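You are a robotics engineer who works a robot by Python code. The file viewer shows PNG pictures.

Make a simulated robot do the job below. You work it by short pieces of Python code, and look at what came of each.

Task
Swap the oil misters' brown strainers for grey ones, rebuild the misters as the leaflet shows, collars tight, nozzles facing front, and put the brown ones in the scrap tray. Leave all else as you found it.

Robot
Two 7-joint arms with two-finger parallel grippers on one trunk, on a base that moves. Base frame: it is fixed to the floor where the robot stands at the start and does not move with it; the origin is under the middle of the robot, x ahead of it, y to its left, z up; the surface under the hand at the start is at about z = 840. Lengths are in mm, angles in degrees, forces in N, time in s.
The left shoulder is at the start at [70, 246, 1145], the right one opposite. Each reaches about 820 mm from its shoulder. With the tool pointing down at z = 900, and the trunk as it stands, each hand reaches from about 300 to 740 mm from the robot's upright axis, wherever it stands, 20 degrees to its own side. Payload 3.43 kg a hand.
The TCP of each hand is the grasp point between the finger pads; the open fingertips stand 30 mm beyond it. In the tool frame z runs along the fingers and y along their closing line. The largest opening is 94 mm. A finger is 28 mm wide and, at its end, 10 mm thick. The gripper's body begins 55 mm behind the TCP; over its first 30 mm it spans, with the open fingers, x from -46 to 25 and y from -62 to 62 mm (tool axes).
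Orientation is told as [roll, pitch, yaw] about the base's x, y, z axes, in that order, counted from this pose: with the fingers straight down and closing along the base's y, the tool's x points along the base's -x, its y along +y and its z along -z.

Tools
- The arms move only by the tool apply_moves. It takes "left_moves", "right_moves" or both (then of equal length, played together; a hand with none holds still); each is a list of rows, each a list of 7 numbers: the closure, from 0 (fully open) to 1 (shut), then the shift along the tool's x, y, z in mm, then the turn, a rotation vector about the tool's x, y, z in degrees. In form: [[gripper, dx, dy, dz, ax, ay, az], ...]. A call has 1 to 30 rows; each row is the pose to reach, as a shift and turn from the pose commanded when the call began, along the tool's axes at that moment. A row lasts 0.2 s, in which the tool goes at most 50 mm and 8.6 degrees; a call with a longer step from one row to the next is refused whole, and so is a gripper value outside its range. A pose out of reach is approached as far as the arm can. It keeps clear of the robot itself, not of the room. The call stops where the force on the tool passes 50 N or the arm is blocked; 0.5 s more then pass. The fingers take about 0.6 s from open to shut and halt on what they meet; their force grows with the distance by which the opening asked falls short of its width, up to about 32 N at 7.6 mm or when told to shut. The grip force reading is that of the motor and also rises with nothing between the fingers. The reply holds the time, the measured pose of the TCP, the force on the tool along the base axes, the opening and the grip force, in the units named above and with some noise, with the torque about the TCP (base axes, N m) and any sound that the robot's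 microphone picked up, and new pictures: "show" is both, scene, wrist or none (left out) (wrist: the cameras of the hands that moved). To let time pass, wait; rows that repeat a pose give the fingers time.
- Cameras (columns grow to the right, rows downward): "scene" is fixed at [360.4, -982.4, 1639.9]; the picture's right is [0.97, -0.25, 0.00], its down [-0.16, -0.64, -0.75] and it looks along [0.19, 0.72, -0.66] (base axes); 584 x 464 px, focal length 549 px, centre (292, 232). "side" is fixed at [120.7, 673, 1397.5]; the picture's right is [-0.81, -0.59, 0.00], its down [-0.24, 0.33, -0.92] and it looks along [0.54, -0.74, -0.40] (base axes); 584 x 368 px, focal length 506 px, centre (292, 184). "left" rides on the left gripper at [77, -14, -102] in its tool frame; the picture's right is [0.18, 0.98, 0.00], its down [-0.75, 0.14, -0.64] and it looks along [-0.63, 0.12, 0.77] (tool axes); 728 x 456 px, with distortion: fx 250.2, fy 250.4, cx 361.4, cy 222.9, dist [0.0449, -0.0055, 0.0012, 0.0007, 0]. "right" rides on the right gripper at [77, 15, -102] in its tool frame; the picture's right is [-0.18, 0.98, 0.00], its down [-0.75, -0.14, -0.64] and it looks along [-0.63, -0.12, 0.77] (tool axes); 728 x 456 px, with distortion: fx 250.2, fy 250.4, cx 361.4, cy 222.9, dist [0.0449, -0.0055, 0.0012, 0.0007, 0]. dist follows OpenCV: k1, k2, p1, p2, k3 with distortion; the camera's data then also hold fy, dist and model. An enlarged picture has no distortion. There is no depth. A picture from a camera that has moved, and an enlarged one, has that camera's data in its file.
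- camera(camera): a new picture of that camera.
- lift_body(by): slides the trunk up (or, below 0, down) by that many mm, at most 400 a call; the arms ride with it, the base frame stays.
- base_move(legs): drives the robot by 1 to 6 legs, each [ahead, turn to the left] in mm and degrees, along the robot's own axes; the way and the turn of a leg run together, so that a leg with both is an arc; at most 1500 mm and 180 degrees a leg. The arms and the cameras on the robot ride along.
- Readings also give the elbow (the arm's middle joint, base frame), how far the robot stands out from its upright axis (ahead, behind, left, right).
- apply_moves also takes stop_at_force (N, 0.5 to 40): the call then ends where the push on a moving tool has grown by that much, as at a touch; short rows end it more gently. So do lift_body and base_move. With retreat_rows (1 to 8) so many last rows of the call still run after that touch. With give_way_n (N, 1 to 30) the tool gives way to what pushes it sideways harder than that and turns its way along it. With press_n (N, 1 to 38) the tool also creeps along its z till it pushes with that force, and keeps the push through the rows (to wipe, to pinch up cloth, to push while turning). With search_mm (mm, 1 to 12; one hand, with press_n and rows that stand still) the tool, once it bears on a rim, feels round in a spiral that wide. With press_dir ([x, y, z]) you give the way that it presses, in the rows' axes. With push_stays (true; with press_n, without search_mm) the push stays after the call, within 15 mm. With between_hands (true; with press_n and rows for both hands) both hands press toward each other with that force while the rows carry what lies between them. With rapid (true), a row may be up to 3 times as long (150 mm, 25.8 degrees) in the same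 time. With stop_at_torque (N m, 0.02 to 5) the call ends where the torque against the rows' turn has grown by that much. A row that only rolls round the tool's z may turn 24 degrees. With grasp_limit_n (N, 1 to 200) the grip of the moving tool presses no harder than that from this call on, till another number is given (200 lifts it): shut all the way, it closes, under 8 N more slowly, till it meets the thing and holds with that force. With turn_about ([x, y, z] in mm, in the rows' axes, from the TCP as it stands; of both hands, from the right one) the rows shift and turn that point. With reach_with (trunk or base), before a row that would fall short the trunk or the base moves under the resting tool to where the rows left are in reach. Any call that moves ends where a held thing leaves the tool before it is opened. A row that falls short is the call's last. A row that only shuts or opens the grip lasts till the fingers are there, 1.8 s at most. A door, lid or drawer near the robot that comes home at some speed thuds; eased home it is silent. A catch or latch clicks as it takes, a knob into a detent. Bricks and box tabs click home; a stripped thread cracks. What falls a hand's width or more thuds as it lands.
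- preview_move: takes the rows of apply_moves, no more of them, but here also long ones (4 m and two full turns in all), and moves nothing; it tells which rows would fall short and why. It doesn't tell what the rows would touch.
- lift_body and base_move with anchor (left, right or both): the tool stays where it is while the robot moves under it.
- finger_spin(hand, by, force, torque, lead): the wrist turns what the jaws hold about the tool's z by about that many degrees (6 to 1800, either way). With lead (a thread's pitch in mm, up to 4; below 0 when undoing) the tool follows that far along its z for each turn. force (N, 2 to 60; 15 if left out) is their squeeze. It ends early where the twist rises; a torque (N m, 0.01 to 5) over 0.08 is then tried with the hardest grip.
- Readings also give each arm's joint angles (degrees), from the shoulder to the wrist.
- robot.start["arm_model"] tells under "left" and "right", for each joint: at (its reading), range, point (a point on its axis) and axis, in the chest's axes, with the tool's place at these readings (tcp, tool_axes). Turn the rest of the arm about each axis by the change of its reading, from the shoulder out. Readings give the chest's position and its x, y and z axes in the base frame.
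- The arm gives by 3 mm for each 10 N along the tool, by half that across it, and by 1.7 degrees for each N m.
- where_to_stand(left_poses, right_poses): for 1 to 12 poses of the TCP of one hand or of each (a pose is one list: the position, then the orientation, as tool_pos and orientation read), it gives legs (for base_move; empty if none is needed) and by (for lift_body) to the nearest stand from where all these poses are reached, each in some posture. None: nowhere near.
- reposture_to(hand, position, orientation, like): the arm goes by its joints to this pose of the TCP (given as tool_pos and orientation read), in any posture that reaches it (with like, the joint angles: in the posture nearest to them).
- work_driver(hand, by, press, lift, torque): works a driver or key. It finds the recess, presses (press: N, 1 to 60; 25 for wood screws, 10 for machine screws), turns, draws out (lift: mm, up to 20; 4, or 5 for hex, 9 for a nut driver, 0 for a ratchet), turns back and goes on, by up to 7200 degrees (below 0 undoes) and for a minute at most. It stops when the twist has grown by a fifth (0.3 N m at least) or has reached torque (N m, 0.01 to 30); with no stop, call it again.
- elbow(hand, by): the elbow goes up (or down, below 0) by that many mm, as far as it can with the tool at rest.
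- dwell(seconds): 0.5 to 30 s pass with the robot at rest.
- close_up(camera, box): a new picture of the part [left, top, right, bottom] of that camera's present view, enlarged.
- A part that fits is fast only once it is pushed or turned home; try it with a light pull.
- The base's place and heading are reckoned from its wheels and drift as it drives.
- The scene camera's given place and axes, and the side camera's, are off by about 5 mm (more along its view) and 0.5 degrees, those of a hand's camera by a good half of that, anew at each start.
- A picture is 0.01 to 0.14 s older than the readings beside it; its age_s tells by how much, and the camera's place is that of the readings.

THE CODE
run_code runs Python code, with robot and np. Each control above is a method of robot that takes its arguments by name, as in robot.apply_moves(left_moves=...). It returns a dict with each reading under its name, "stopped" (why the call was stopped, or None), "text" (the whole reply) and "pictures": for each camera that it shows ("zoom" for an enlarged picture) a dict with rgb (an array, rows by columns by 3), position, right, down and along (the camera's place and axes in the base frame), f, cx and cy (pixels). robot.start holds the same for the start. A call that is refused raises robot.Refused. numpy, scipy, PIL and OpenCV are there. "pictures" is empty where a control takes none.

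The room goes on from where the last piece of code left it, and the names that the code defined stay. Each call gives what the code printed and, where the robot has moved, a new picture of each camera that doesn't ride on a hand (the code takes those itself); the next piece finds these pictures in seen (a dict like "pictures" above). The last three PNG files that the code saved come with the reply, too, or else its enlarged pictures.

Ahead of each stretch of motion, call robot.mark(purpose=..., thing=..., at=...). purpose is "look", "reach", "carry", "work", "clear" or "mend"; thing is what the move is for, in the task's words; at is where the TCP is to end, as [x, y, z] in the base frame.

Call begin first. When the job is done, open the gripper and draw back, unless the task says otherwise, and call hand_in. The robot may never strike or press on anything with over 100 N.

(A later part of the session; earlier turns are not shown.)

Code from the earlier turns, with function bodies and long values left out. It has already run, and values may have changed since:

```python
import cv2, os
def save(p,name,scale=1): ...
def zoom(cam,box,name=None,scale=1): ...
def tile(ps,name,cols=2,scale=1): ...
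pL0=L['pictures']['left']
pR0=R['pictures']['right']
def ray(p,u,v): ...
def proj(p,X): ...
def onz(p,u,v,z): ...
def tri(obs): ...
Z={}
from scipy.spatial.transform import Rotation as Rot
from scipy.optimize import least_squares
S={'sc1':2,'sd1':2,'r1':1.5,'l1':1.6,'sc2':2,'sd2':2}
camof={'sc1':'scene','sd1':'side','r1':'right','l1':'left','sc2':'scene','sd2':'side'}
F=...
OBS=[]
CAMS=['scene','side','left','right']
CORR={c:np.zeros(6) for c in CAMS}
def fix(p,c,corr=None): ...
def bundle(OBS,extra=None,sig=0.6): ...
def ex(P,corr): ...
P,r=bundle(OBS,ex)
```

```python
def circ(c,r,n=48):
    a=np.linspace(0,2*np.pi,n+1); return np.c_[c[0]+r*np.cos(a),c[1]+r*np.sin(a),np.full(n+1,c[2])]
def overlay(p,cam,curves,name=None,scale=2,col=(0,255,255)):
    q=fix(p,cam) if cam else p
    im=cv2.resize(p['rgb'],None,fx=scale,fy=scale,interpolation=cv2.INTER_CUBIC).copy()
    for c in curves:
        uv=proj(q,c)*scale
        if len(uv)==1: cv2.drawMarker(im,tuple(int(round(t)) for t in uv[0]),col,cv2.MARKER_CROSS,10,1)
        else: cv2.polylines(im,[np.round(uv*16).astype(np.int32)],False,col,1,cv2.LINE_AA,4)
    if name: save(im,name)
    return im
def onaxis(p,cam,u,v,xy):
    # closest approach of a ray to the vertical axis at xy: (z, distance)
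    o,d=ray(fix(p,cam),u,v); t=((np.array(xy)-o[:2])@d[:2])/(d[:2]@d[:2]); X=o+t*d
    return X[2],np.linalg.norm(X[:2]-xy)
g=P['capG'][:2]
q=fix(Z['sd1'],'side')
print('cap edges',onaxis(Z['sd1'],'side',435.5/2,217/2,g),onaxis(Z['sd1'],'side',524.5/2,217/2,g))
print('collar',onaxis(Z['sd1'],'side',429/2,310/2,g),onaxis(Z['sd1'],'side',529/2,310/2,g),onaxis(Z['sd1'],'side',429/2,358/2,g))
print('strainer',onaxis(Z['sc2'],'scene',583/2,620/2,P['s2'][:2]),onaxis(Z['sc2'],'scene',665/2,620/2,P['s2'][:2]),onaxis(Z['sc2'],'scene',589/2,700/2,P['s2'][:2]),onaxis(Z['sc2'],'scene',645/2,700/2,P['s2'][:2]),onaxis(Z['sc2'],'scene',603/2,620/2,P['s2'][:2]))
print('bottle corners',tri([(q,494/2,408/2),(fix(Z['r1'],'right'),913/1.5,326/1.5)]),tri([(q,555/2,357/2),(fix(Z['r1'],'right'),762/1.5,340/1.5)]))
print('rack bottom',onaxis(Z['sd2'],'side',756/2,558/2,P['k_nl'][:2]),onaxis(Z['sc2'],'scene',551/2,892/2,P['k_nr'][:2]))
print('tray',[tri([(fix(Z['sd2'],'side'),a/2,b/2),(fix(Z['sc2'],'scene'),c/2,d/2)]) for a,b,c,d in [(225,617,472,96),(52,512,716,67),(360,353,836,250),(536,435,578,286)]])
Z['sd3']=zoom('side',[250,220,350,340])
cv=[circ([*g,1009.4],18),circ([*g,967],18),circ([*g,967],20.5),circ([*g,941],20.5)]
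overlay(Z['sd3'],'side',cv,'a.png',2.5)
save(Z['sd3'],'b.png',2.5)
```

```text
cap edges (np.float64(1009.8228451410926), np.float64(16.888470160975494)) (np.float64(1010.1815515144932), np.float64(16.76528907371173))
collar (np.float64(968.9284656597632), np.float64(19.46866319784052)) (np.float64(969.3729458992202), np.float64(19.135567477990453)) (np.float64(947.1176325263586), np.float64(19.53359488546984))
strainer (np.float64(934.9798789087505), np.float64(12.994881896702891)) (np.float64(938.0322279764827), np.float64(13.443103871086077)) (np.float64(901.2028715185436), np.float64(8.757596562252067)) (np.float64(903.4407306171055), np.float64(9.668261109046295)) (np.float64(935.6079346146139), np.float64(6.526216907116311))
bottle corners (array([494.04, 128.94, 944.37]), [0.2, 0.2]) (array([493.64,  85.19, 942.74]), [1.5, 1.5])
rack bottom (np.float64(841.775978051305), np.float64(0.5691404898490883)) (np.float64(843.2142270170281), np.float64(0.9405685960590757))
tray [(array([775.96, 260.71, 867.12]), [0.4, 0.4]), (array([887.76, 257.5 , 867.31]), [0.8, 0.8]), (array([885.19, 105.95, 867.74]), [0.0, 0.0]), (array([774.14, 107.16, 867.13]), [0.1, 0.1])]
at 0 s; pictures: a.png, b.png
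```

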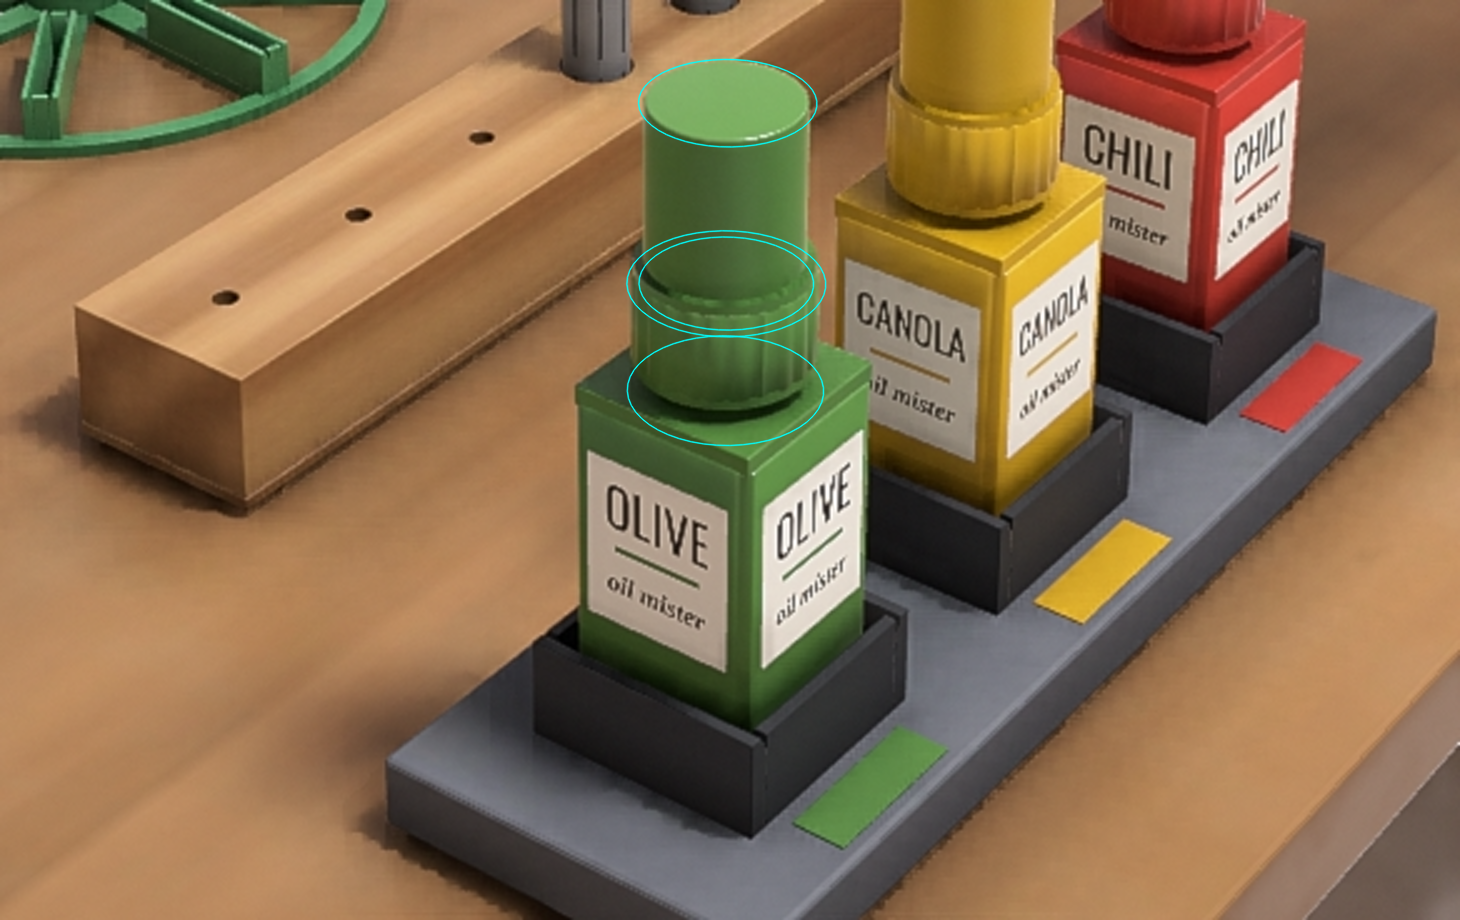

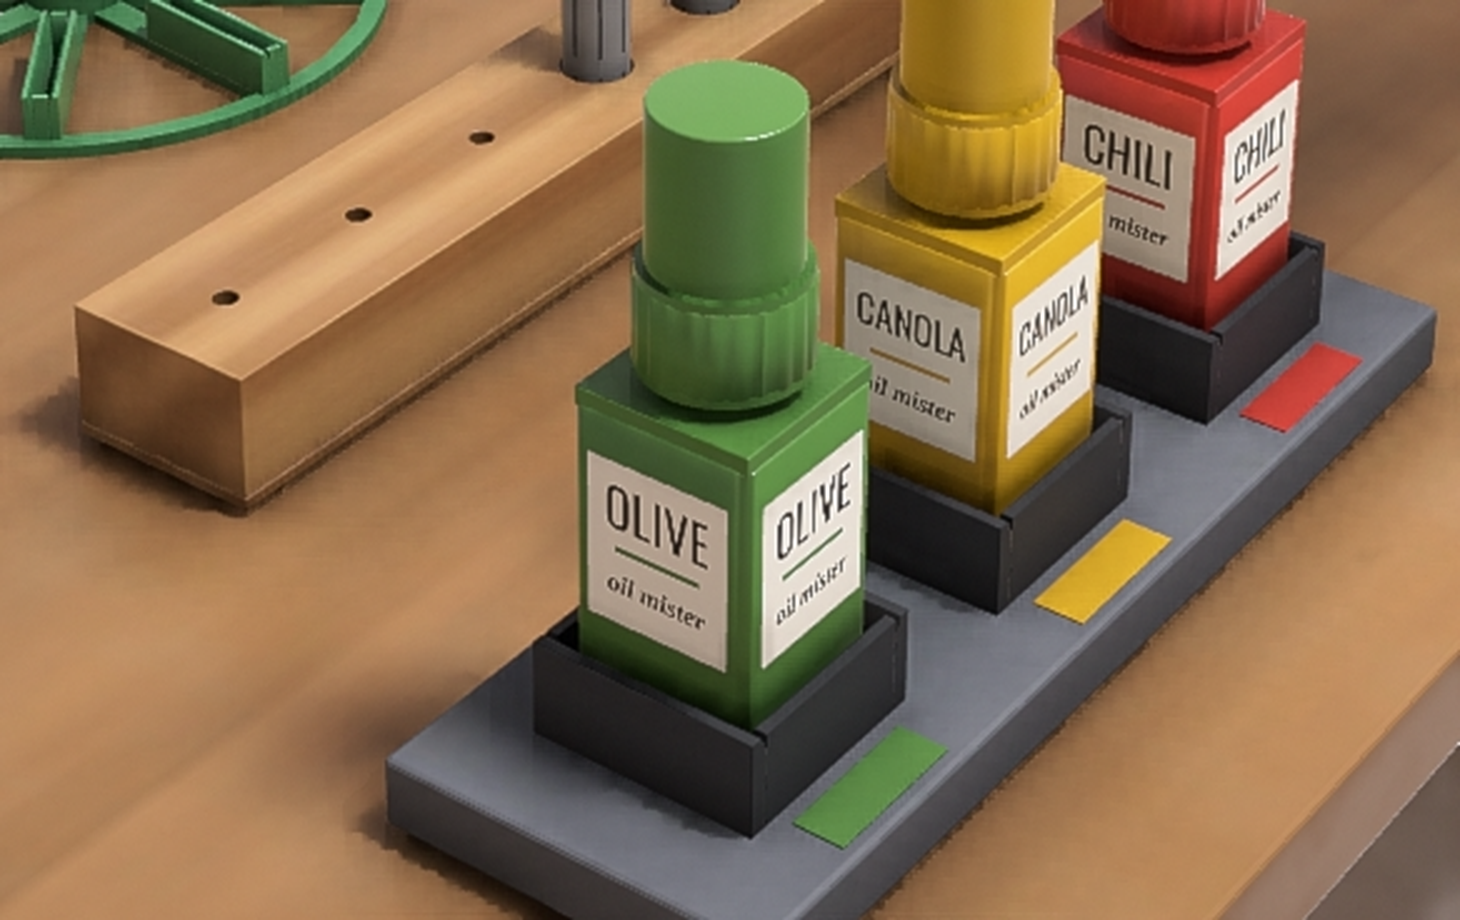

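```python
sc=robot.camera(camera='scene')['pictures']['scene']; sd=robot.camera(camera='side')['pictures']['side']
qs=fix(sc,'scene'); qd=fix(sd,'side')
# top-down map of the table plane
def topdown(q,z,x0,x1,y0,y1,s=1.0):
    xs=np.arange(x1,x0,-1/s); ys=np.arange(y1,y0,-1/s)
    X,Y=np.meshgrid(xs,ys,indexing='ij')
    uv=proj(q,np.c_[X.ravel(),Y.ravel(),np.full(X.size,z)]).reshape(*X.shape,2).astype(np.float32)
    im=cv2.remap(q['rgb'],uv[...,0],uv[...,1],cv2.INTER_CUBIC)
    for x in range(int(np.ceil(x0/100))*100,x1,100):
        r=int((x1-x)*s); cv2.line(im,(0,r),(im.shape[1],r),(0,255,255),1); cv2.putText(im,str(x),(2,r-2),0,.4,(255,0,0),1)
    for y in range(int(np.ceil(y0/100))*100,y1,100):
        c=int((y1-y)*s); cv2.line(im,(c,0),(c,im.shape[0]),(0,255,255),1); cv2.putText(im,str(y),(c+2,12),0,.4,(255,0,0),1)
    return im
save(topdown(qs,842,350,1000,-650,600),'a.png')
zoom('scene',[0,200,300,464],'b.png',1.5)
print('base top front',[onz(qs,u,v,z) for u,v in [(175,360),(178,410)] for z in (150,200,250)])
print(robot.where_to_stand(left_poses=[[515,108,985,0,0,0],[512,-82,985,0,0,0],[810,183,940,0,-30,0],[694,68,980,0,0,0]],right_poses=[[691,-82,960,0,0,0],[689,-182,960,0,0,0],[515,108,985,0,0,0]]))
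```

```text
base top front [array([255.66, 115.69, 150.  ]), array([259.16,  78.49, 200.  ]), array([262.67,  41.29, 250.  ]), array([247.97, -64.97, 150.  ]), array([251.73, -96.07, 200.  ]), array([ 255.5 , -127.17,  250.  ])]
{'stopped': None, 'text': 'legs: [[150.0, 0.0]]\nby: -100.0', 'legs': [[150.0, 0.0]], 'by': -100.0, 'pictures': {}}
at 0 s; pictures: scene, side, a.png, b.png
```

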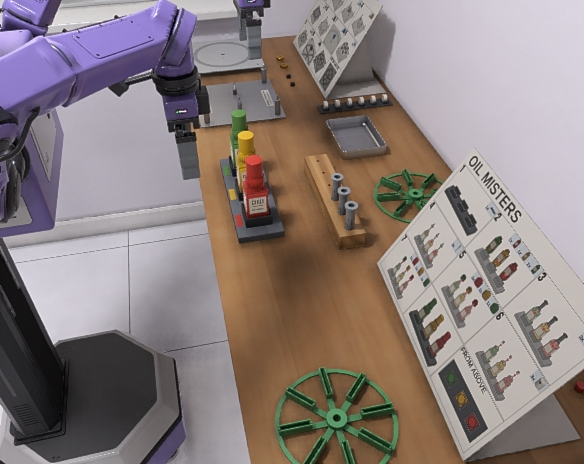

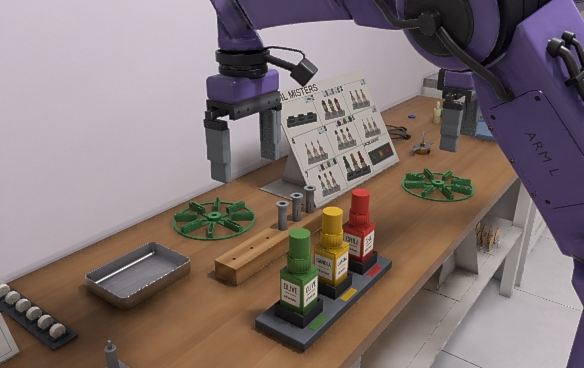

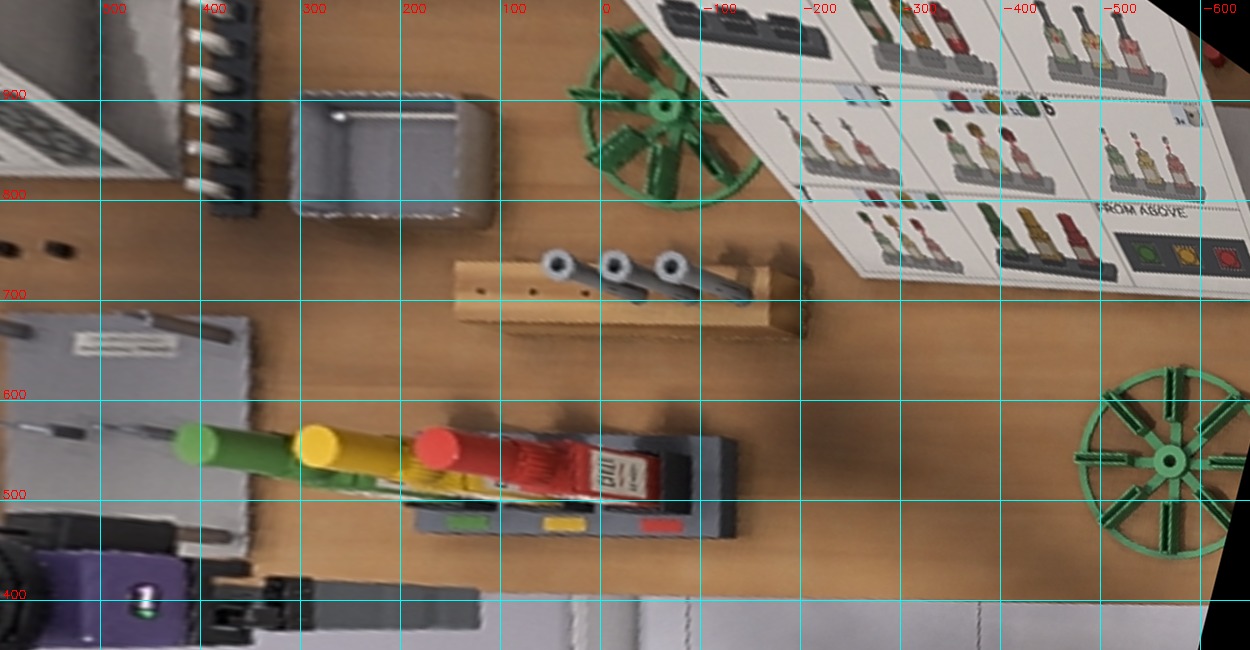

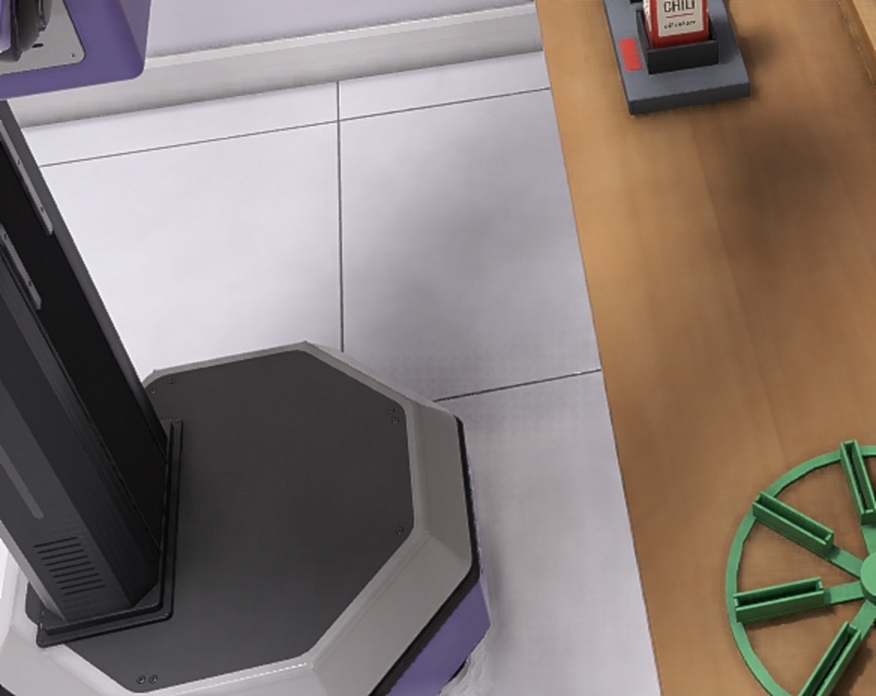

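```python
Z['u1']=zoom('side',[380,170,584,368],'a.png',2)
Z['u2']=zoom('right',[0,0,728,200],'b.png',2)
```

```text
at 0 s; pictures: a.png, b.png
```

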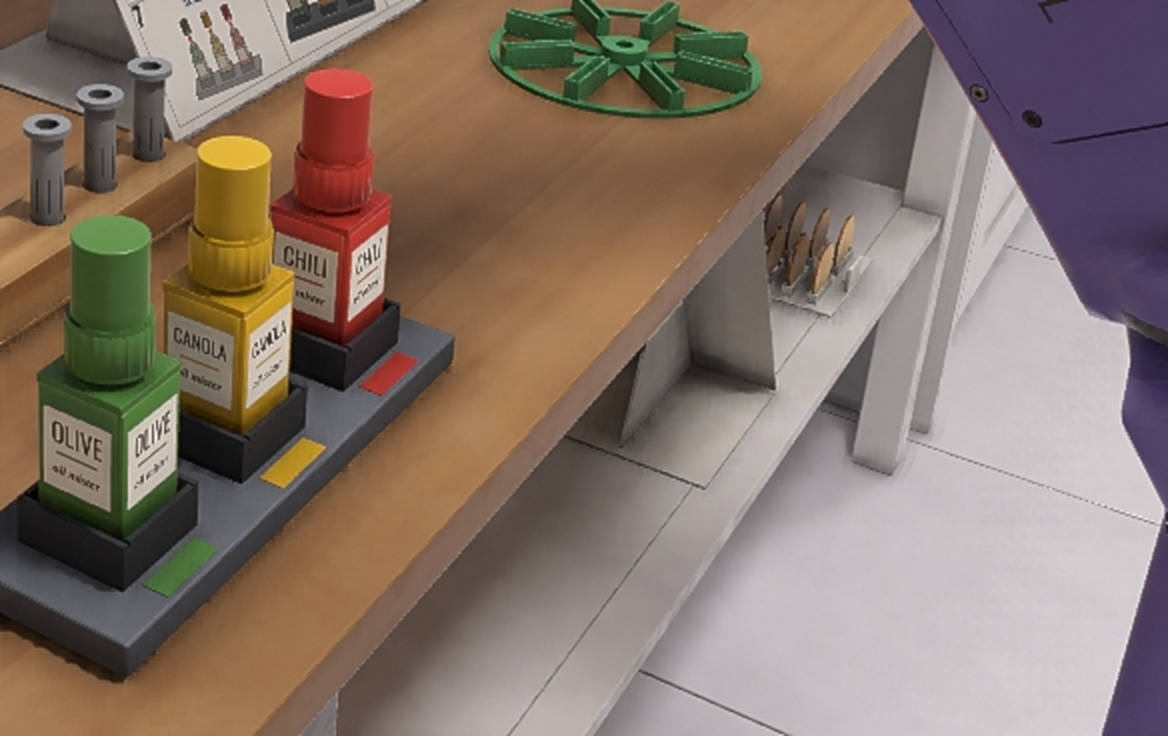

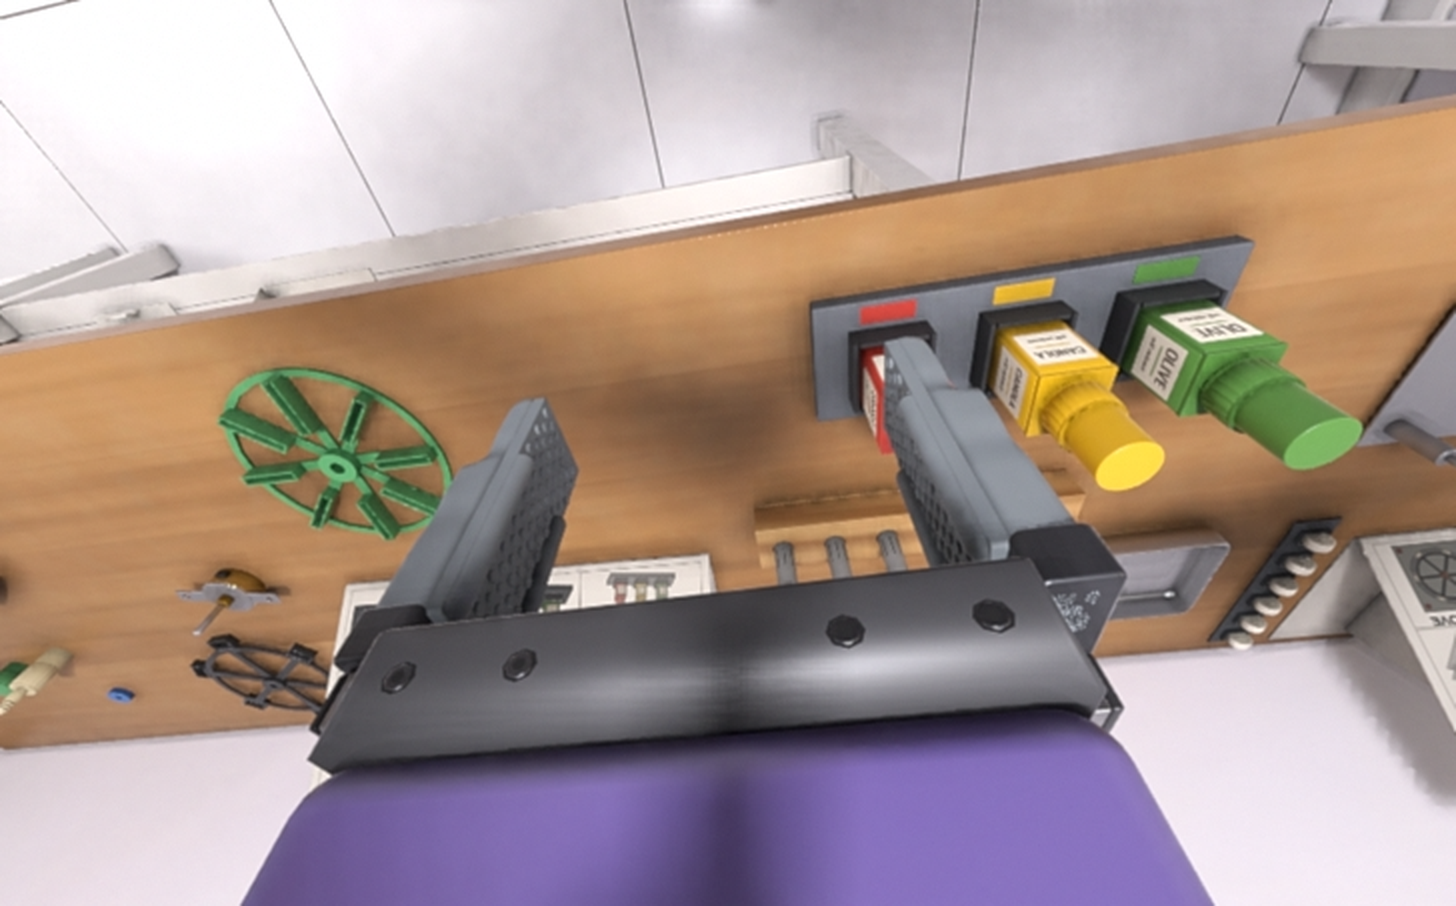

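```python
q=fix(Z['u2'],'right')
print('leg foot',onz(q,818/2,120/2,0),onz(q,838/2,116/2,0),onz(q,822/2,155/2,0))
print('far leg',onz(fix(Z['u1'],'side'),892/2,474/2,0),onz(q,163/2,243/2,0))
AM=robot.start['arm_model']
for h in AM:
    pt=np.array(AM[h]['point']); print(h,np.linalg.norm(pt[3]-pt[1]),np.linalg.norm(pt[5]-pt[3]),np.linalg.norm(np.array(AM[h]['tcp'])-pt[5]))
def fk(h,q):
    m=AM[h]; R=np.eye(3); t=np.zeros(3); pts=[]
    for a0,a,p,ax in zip(m['at'],q,m['point'],m['axis']):
        p=np.array(p); ax=np.array(ax)/np.linalg.norm(ax)
        pts.append(R@p+t)
        Ri=Rot.from_rotvec(np.radians(a-a0)*ax).as_matrix()
        t=R@(p-Ri@p)+t; R=R@Ri
    return R@np.array(m['tcp'])+t, R@np.array(m['tool_axes']).T, np.array(pts)
R0=np.diag([-1.,1,-1])
def Rof(o): return Rot.from_euler('xyz',o,degrees=True).as_matrix()@R0
def ik(h,pos,o,chest,q0=None):
    m=AM[h]; rg=np.array(m['range']); q0=np.array(m['at'] if q0 is None else q0,float); Rt=Rof(o)
    def f(q):
        p,R,_=fk(h,q); return np.r_[p+chest-pos,200*Rot.from_matrix(R.T@Rt).as_rotvec(),0.01*(q-q0)]
    s=least_squares(f,np.clip(q0,rg[:,0]+3.1,rg[:,1]-3.1),bounds=(rg[:,0]+3,rg[:,1]-3))
    return s.x,np.linalg.norm(s.fun[:6])
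for dx in (100,125):
  for h,poses in (('left',[[515,108,985,0],[514,12,985,0],[512,-82,985,0],[512,-82,1100,0],[694,68,1000,0],[692,-32,1000,0],[691,-82,960,0],[689,-182,960,0],[800,183,940,0],[810,183,930,-30],[480,250,880,0]]),('right',[[515,108,985,0],[515,108,1100,0],[512,-82,985,0],[694,68,1000,0],[694,68,1080,0],[692,-32,1000,0],[689,-182,960,0],[810,150,920,-45],[450,-250,880,0]])):
    for p in poses:
        qq,e=ik(h,np.array(p[:3]),[0,p[3],0],np.array([dx,0,1145.]))
        print(dx,h,p,qq.round(0),round(e,1))
```

```text
leg foot [451.81 -15.22   0.  ] [452.26  23.01   0.  ] [511.52 -11.28   0.  ]
far leg [  428.72 -1446.76     0.  ] [  420.55 -1445.52     0.  ]
left 290.9693282804908 335.79906194032174 190.00002631578766
right 291.0462849788673 335.76898308211855 190.00021052619917
100 left [515, 108, 985, 0] [156.   4.  26. 118.  -6. -50.  51.] 0.0
100 left [514, 12, 985, 0] [153.  -9.  35. 108.   2. -54.  58.] 0.0
100 left [512, -82, 985, 0] [149. -20.  41.  93.   7. -60.  66.] 0.0
100 left [512, -82, 1100, 0] [157. -15.  44.  87.  17. -80.  71.] 0.0
100 left [694, 68, 1000, 0] [129.  -5.  25.  66.   4. -77.  50.] 0.0
100 left [692, -32, 1000, 0] [121. -18.  27.  49.  10. -86.  59.] 0.0
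100 left [691, -82, 960, 0] [104. -20.  47.  32. -13. -95.  71.] 0.0
100 left [689, -182, 960, 0] [ 90. -20.  90.  35. -61. -98.  85.] 43.9
100 left [800, 183, 940, 0] [  94.   -3.   23.   11.    8. -100.   38.] 4.8
100 left [810, 183, 930, -30] [121.   0.  11.  68. -20. -29.  32.] 0.0
100 left [480, 250, 880, 0] [149.  11.   3. 130. -25. -25.  33.] 0.0
100 right [515, 108, 985, 0] [133. -11.  54.  87. -17. -71.  88.] 0.0
100 right [515, 108, 1100, 0] [142.  -8.  59.  81.  -3. -88.  89.] 0.0
100 right [512, -82, 985, 0] [139.  22.  46. 117. -34. -67.  83.] 0.0
100 right [694, 68, 1000, 0] [110. -17.  48.  35. -10. -98.  71.] 0.0
100 right [694, 68, 1080, 0] [ 110.  -20.   60.   22.  -10. -116.   78.] 0.1
100 right [692, -32, 1000, 0] [119.   2.  47.  62. -18. -87.  67.] 0.0
100 right [689, -182, 960, 0] [121.  23.  42.  78. -30. -79.  57.] 0.0
100 right [810, 150, 920, -45] [  79.  -20.   90.   31. -122.  -63.   83.] 26.3
100 right [450, -250, 880, 0] [138.  61.  24. 136. -71. -70.  82.] 0.0
125 left [515, 108, 985, 0] [160.   4.  27. 123.  -6. -48.  51.] 0.0
125 left [514, 12, 985, 0] [156.  -8.  37. 113.   2. -51.  58.] 0.0
125 left [512, -82, 985, 0] [152. -20.  43.  97.   8. -58.  66.] 0.0
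125 left [512, -82, 1100, 0] [161. -13.  46.  92.  17. -78.  72.] 0.0
125 left [694, 68, 1000, 0] [133.  -4.  26.  75.   2. -73.  50.] 0.0
125 left [692, -32, 1000, 0] [127. -17.  29.  60.   9. -80.  59.] 0.0
125 left [691, -82, 960, 0] [115. -20.  37.  48.  -3. -84.  67.] 0.0
125 left [689, -182, 960, 0] [  90.  -20.   90.   37.  -59. -101.   89.] 32.5
125 left [800, 183, 940, 0] [108.   1.  21.  39.   3. -85.  37.] 0.0
125 left [810, 183, 930, -30] [126.  -1.   9.  77. -21. -24.  33.] 0.0
125 left [480, 250, 880, 0] [151.   9.   2. 135. -25. -21.  31.] 0.0
125 right [515, 108, 985, 0] [135. -11.  56.  92. -18. -68.  90.] 0.0
125 right [515, 108, 1100, 0] [145.  -7.  60.  86.  -3. -85.  91.] 0.0
125 right [512, -82, 985, 0] [142.  23.  46. 122. -35. -66.  86.] 0.0
125 right [694, 68, 1000, 0] [116. -13.  49.  50. -12. -91.  73.] 0.0
125 right [694, 68, 1080, 0] [ 121.  -14.   51.   43.   -4. -104.   77.] 0.0
125 right [692, -32, 1000, 0] [122.   4.  47.  71. -20. -83.  69.] 0.0
125 right [689, -182, 960, 0] [124.  26.  42.  86. -33. -77.  60.] 0.0
125 right [810, 150, 920, -45] [  79.  -20.   90.   34. -121.  -69.   87.] 13.1
125 right [450, -250, 880, 0] [140.  66.  22. 141. -74. -74.  85.] 1.2
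at 0 s; pictures: none, as the robot has not moved
```

```python
ST={}
def upd(r):
    for k,v in r.items():
        if k not in('pictures','text'): ST[k]=v
    return r
upd(robot.start)
robot.mark(purpose='reach',thing='oil misters',at=[506,-189,1136])
r=upd(robot.base_move(legs=[[125,0]])); print(r['text'])
pL1=robot.camera(camera='left')['pictures']['left']; pR1=robot.camera(camera='right')['pictures']['right']
save(pL1,'a.png',1.5); save(pR1,'b.png',1.5)
```

```text
time_s: 1.4
left_tool_pos: [680.9, 175.5, 1162.2]
left_orientation: [0.0, -0.3, 0.0]
left_force: [-0.3, 0.0, -0.1]
left_ft_torque: [0.02, -0.04, -0.03]
left_finger_gap: 93.8
left_finger_force: 0.0
left_joint angles: [148.6, 9.2, 24.2, 73.4, 9.4, -96.9, 49.7]
left_elbow: [367.6, 281.2, 1374.5]
right_tool_pos: [501.5, -188.0, 1138.0]
right_orientation: [0.1, -0.2, 0.0]
right_force: [-0.3, -0.4, -0.2]
right_ft_torque: [0.0, -0.01, -0.02]
right_finger_gap: 94.0
right_finger_force: 0.1
right_joint angles: [164.5, 43.7, 41.3, 120.5, -13.5, -97.6, 80.0]
right_elbow: [276.8, -429.9, 1355.1]
trunk travel left (down, up): [-725.0, 115.0]
robot x, y, heading: [123.3, 1.3, -0.1]
stands out: [617.0, 272.0, 349.0, 509.0]
chest position: [120.9, 0.1, 1145.7]
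chest axes: [[1.0, -0.0006, 0.0027], [0.0006, 1.0, 0.0], [-0.0027, 0.0, 1.0]]
at 1 s; pictures: scene, side, a.png, b.png
```

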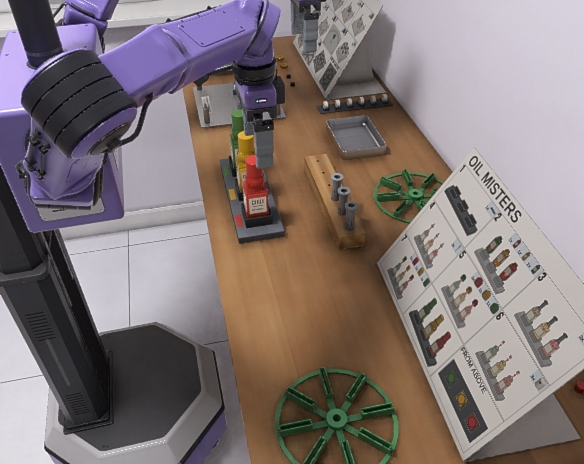

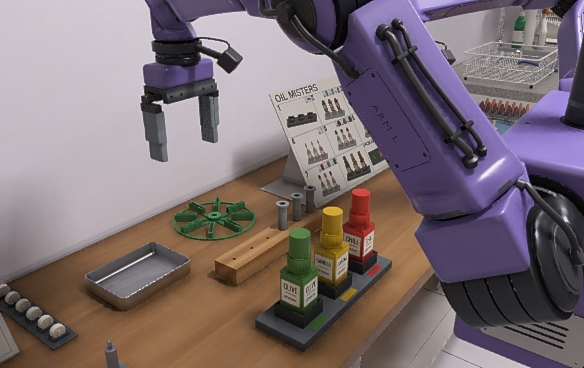

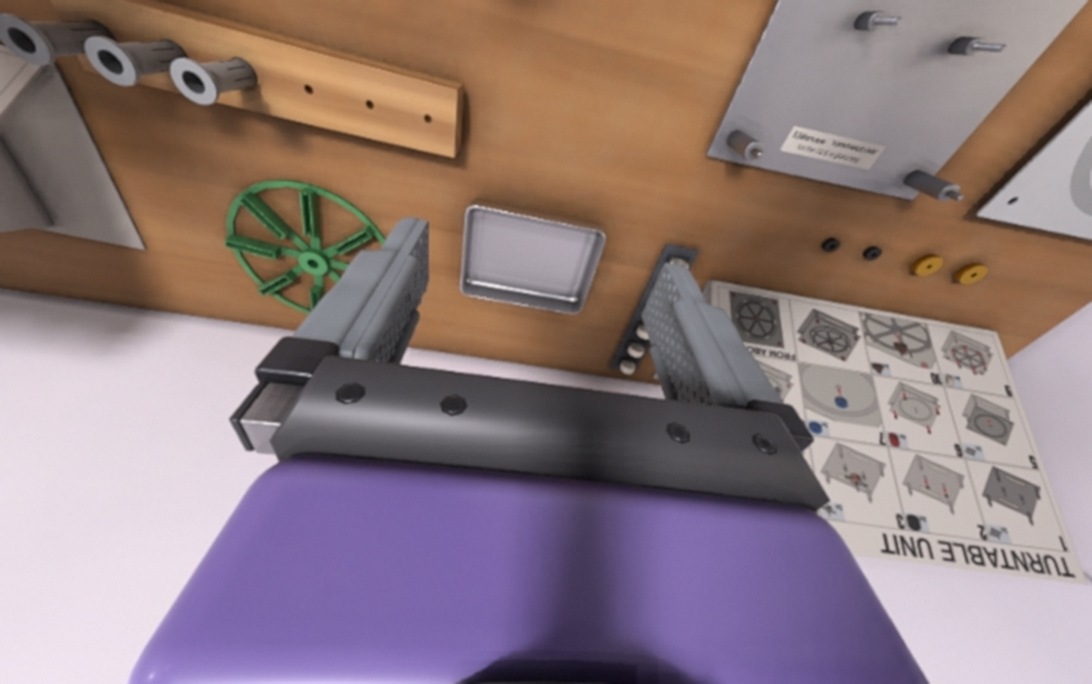

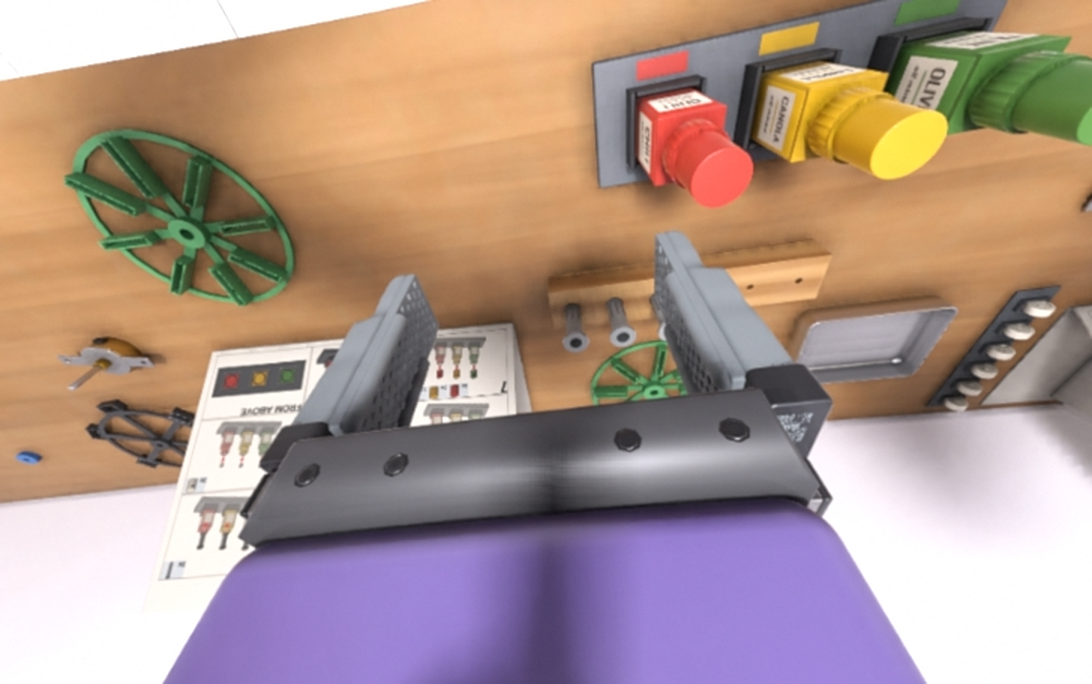

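```python
Z['r2']=zoom('right',[350,0,660,240],'a.png',2)
Z['l2']=zoom('left',[0,0,330,130],'b.png',2)
for k in('r2','l2'): print(Z[k]['position'],Z[k]['along'])
print(pR1['position'],pL1['position'])
r=robot.camera(camera='right'); print(r.keys())
```

```text
[ 422.5 -172.5 1236.5] [ 0.63 -0.12 -0.77]
[ 604.4  159.8 1263. ] [ 0.63  0.12 -0.76]
[ 422.5 -172.5 1236.5] [ 604.4  159.8 1263. ]
dict_keys(['stopped', 'text', 'taken', 'pictures'])
at 1 s; pictures: a.png, b.png
```

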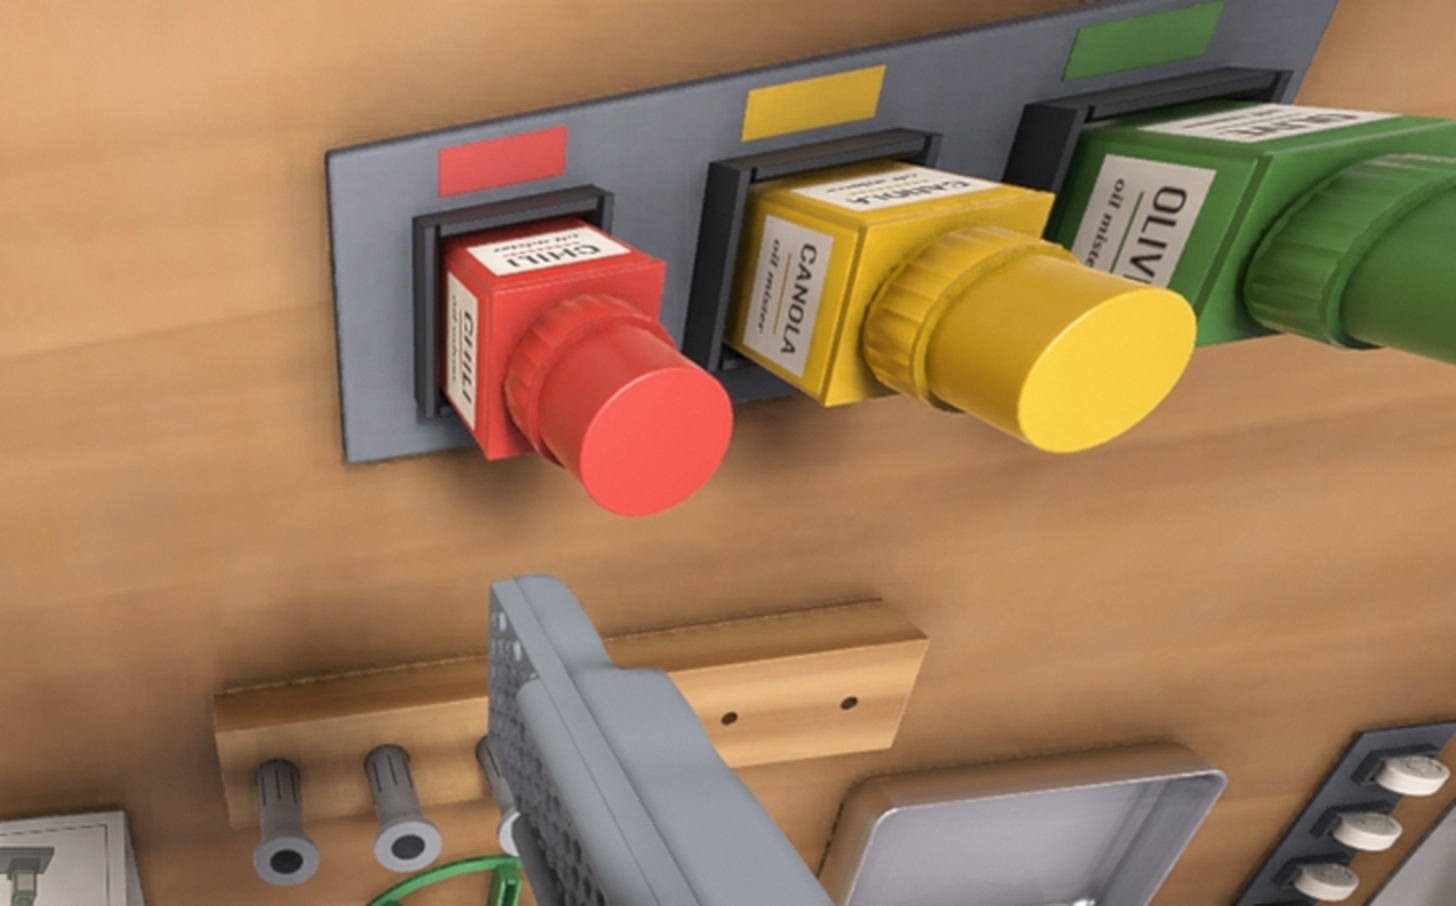

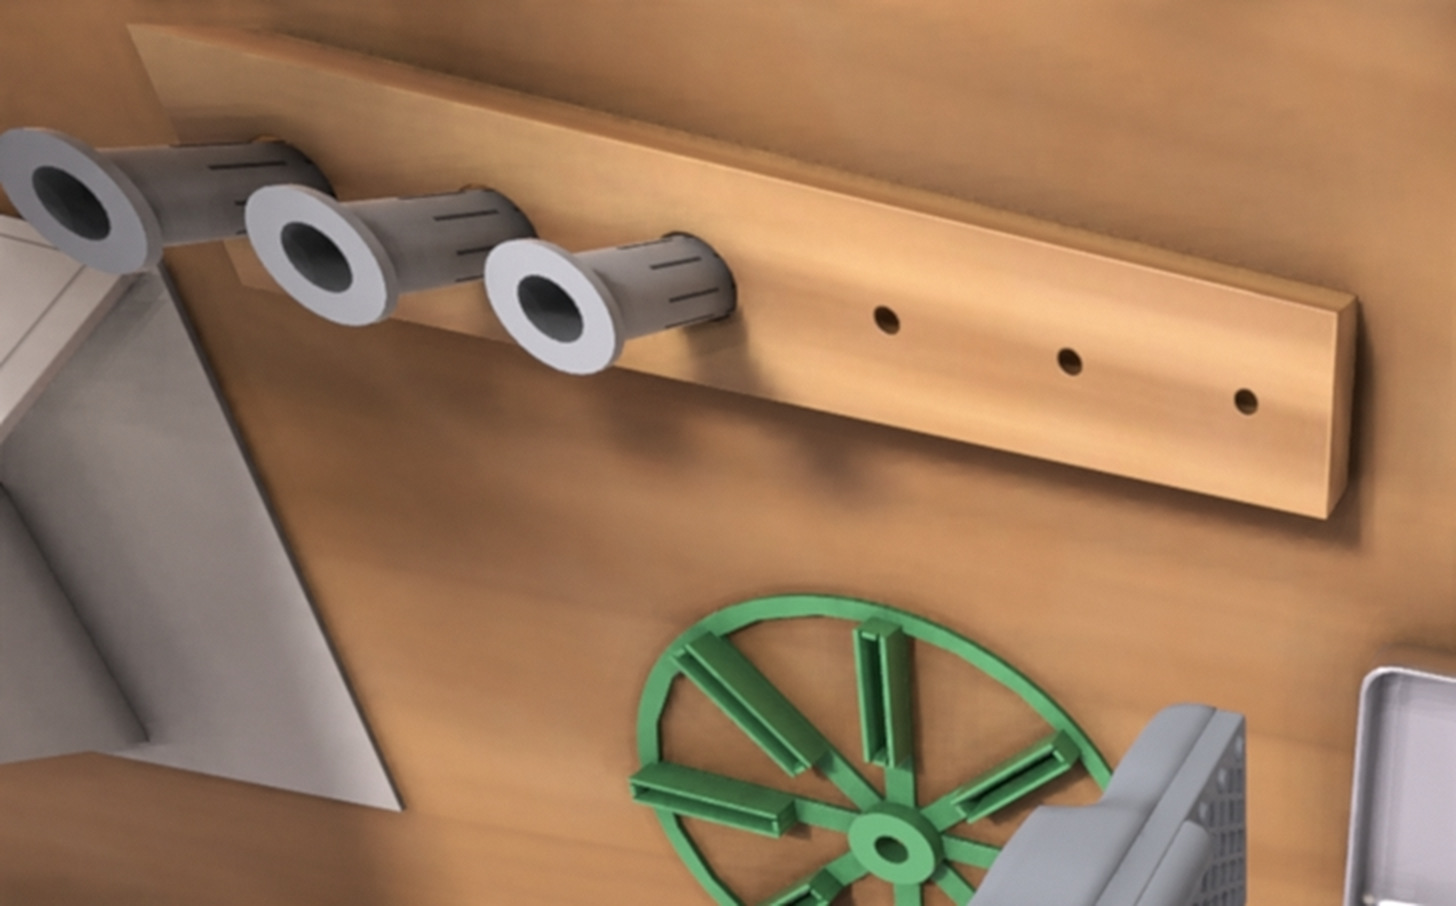

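```python
def add(k,cam,s,d):
    for f,(u,v) in d.items(): OBS.append((f,Z[k],cam,u/s,v/s))
add('r2','right',2,{'capR':(656,441),'capY':(1106,369),'r_nr':(439,150),'r_nl':(567,126),'r_fl':(565,175),'r_fr':(439,198),
 'y_nr':(749,91),'y_nl':(886,65),'y_fl':(877,117),'y_fr':(741,141),'g_nr':(1078,28),'g_nl':(1224,1),'g_fl':(1206,55),'g_fr':(1062,81),
 'h0':(849,703),'h1':(729,718),'s2':(286,860),'s1':(408,846),'k_nl':(928,638),'k_fl':(891,747),'k_nr':(217,732)})
add('l2','left',2,{'h2':(887,320),'h1':(1069,361),'h0':(1245,401),'s0':(551,308),'s1':(317,257),'s2':(71,203),'k_nl':(1337,311),'k_fl':(1327,518),'k_nr':(127,23)})
EP0={id(Z[k]) for k in('r1','l1')}
DR=np.zeros(3)
def fix(p,c,corr=None,dr=None):
    d=(corr or CORR)[c]; q=dict(p); dr=DR if dr is None else dr
    M=np.c_[p['right'],p['down'],p['along']]
    pos=np.array(p['position'])+M@d[:3]
    M2=M@Rot.from_rotvec(np.radians(d[3:])).as_matrix()
    if c in('scene','side') or id(p) in EP0:
        Rz=Rot.from_euler('z',dr[2],degrees=True).as_matrix(); c0=np.array([120,0,0])
        pos=Rz@(pos-c0)+c0+[dr[0],dr[1],0]; M2=Rz@M2
    q['position']=pos; q['right'],q['down'],q['along']=M2.T
    return q
def bundle(OBS,extra=None,sig=0.6):
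    global DR
    names=sorted({o[0] for o in OBS})
    X0=np.array([P[n] if n in P else tri([(fix(o[1],o[2]),o[3],o[4]) for o in OBS if o[0]==n])[0] for n in names])
    pri={'scene':[4,4,7,.4,.4,.4],'side':[4,4,7,.4,.4,.4],'left':[2,2,3,.25,.25,.25],'right':[2,2,3,.25,.25,.25]}
    groups={}
    for n,p,c,u,v in OBS:
        g=groups.setdefault(id(p),[p,c,[],[]]); g[2].append(names.index(n)); g[3].append([u,v])
    def res(x):
        corr={c:x[6*i:6*i+6] for i,c in enumerate(CAMS)}; dr=x[24:27]
        XX=x[27:].reshape(-1,3); PP=dict(zip(names,XX)); r=[]
        for p,c,ix,uv in groups.values():
            r+=list(((proj(fix(p,c,corr,dr),XX[ix])-np.array(uv))/sig).ravel())
        for c in CAMS: r+=list(corr[c]/pri[c])
        r+=list(dr/[2,1.5,.15])
        if extra: r+=list(extra(PP,corr))
        return np.array(r)
    s=least_squares(res,np.r_[np.concatenate([CORR[c] for c in CAMS]),DR,X0.ravel()],loss='soft_l1')
    for i,c in enumerate(CAMS): CORR[c]=s.x[6*i:6*i+6]
    DR=s.x[24:27]
    return dict(zip(names,s.x[27:].reshape(-1,3))),res(s.x)
P,r=bundle(OBS,ex)
for k,v in P.items(): print(k,v)
print(CORR,DR,np.abs(r).max(), r.std())
tile([zoom('side',[135,80,235,170]),zoom('scene',[225,85,305,175])],'a.png')
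```

```text
capG [ 512.44  108.97 1008.37]
capR [ 509.14  -80.72 1008.32]
capY [ 510.42   13.78 1008.58]
g_fl [478.78 130.26 856.72]
g_fr [478.41  90.04 856.48]
g_nl [466.43 130.01 856.72]
g_nr [465.6   89.8  856.52]
h0 [690.4   68.61 874.27]
h1 [689.45  18.55 874.23]
h2 [688.36 -31.21 874.25]
k_fl [718.2   92.98 873.94]
k_nl [663.06  93.47 874.08]
k_nr [ 657.   -205.23  874.13]
r_fl [475.66 -59.92 856.69]
r_fr [ 474.72 -100.22  856.61]
r_nl [462.95 -59.93 856.78]
r_nr [462.02 -99.88 856.65]
s0 [687.72 -81.28 933.41]
s1 [ 686.75 -131.31  933.36]
s2 [ 685.81 -181.3   933.36]
y_fl [477.21  35.39 856.73]
y_fr [476.45  -5.14 856.7 ]
y_nl [464.57  35.13 856.8 ]
y_nr [463.74  -5.13 856.83]
{'scene': array([ 1.19,  8.13,  1.69, -0.26, -0.24,  0.36]), 'side': array([-3.75,  0.64,  4.19, -0.26,  0.35, -0.3 ]), 'left': array([-0.85,  1.22, -4.41,  0.55, -0.05, -0.02]), 'right': array([ 1.21, -1.68, -1.11,  0.43,  0.29, -0.38])} [-0.34 -0.    0.04] 3.3453564091543817 0.8213259756033048
at 1 s; pictures: a.png
```

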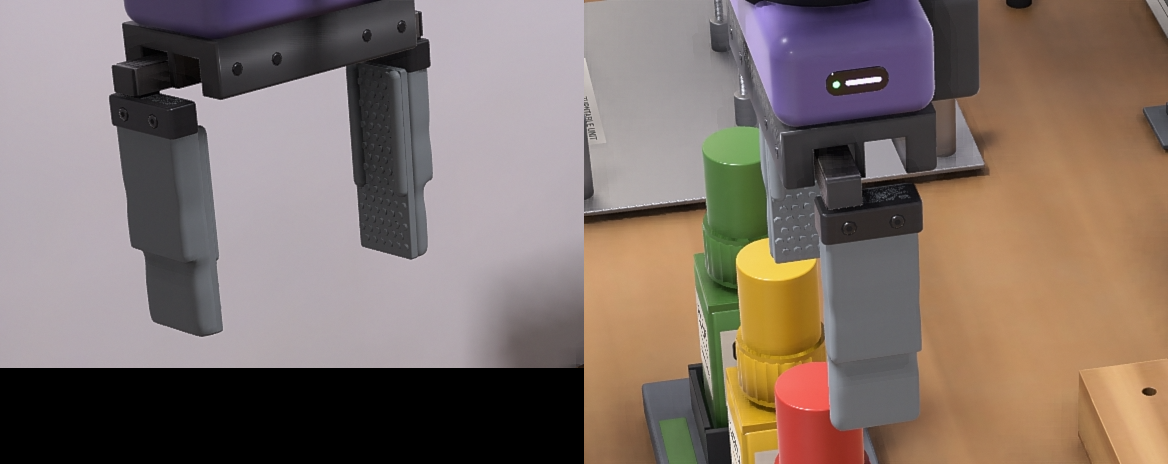

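```python
def toolpose(h,st=None):
    st=st or ST
    return np.array(st[h+'_tool_pos'],float),Rof(st[h+'_orientation'])
# camera-in-tool from the start readings
CT={}
for h,p in (('left',pL0),('right',pR0)):
    t,Rm=toolpose(h,robot.start)
    CT[h]=(Rm.T@(p['position']-t),Rm.T@np.c_[p['right'],p['down'],p['along']]); print(h,CT[h][0],CT[h][1].T.round(4).tolist())
def intool(p,h):
    q=dict(p); q['position']=CT[h][0]; q['right'],q['down'],q['along']=CT[h][1].T; return q
def fingers(gap):
    cs=[]
    for s in(1,-1):
        y=s*gap/2
        cs.append(np.array([[14,y,0],[14,y,30],[-14,y,30],[-14,y,0]])); cs.append(np.array([[14,y,30],[14,y+s*10,30],[14,y+s*10,0]]))
    return cs
ims=[]
FZ={}
for h,boxes in (('left',([240,135,320,225],[400,160,480,250])),('right',([235,170,315,260],[405,140,485,230]))):
    for i,b in enumerate(boxes):
        z=zoom(h,b); FZ[h,i]=z
        ims.append(overlay(intool(z,h),h,fingers(94),scale=1))
tile(ims,'a.png')
```

```text
left [  78.37  -14.94 -100.8 ] [[0.1845, 0.9829, -0.0005], [-0.753, 0.141, -0.6428], [-0.6317, 0.119, 0.7661]]
right [  79.22   16.18 -100.81] [[-0.1824, 0.9832, 0.0007], [-0.7549, -0.1395, -0.6408], [-0.6301, -0.1175, 0.7676]]
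at 1 s; pictures: a.png
```

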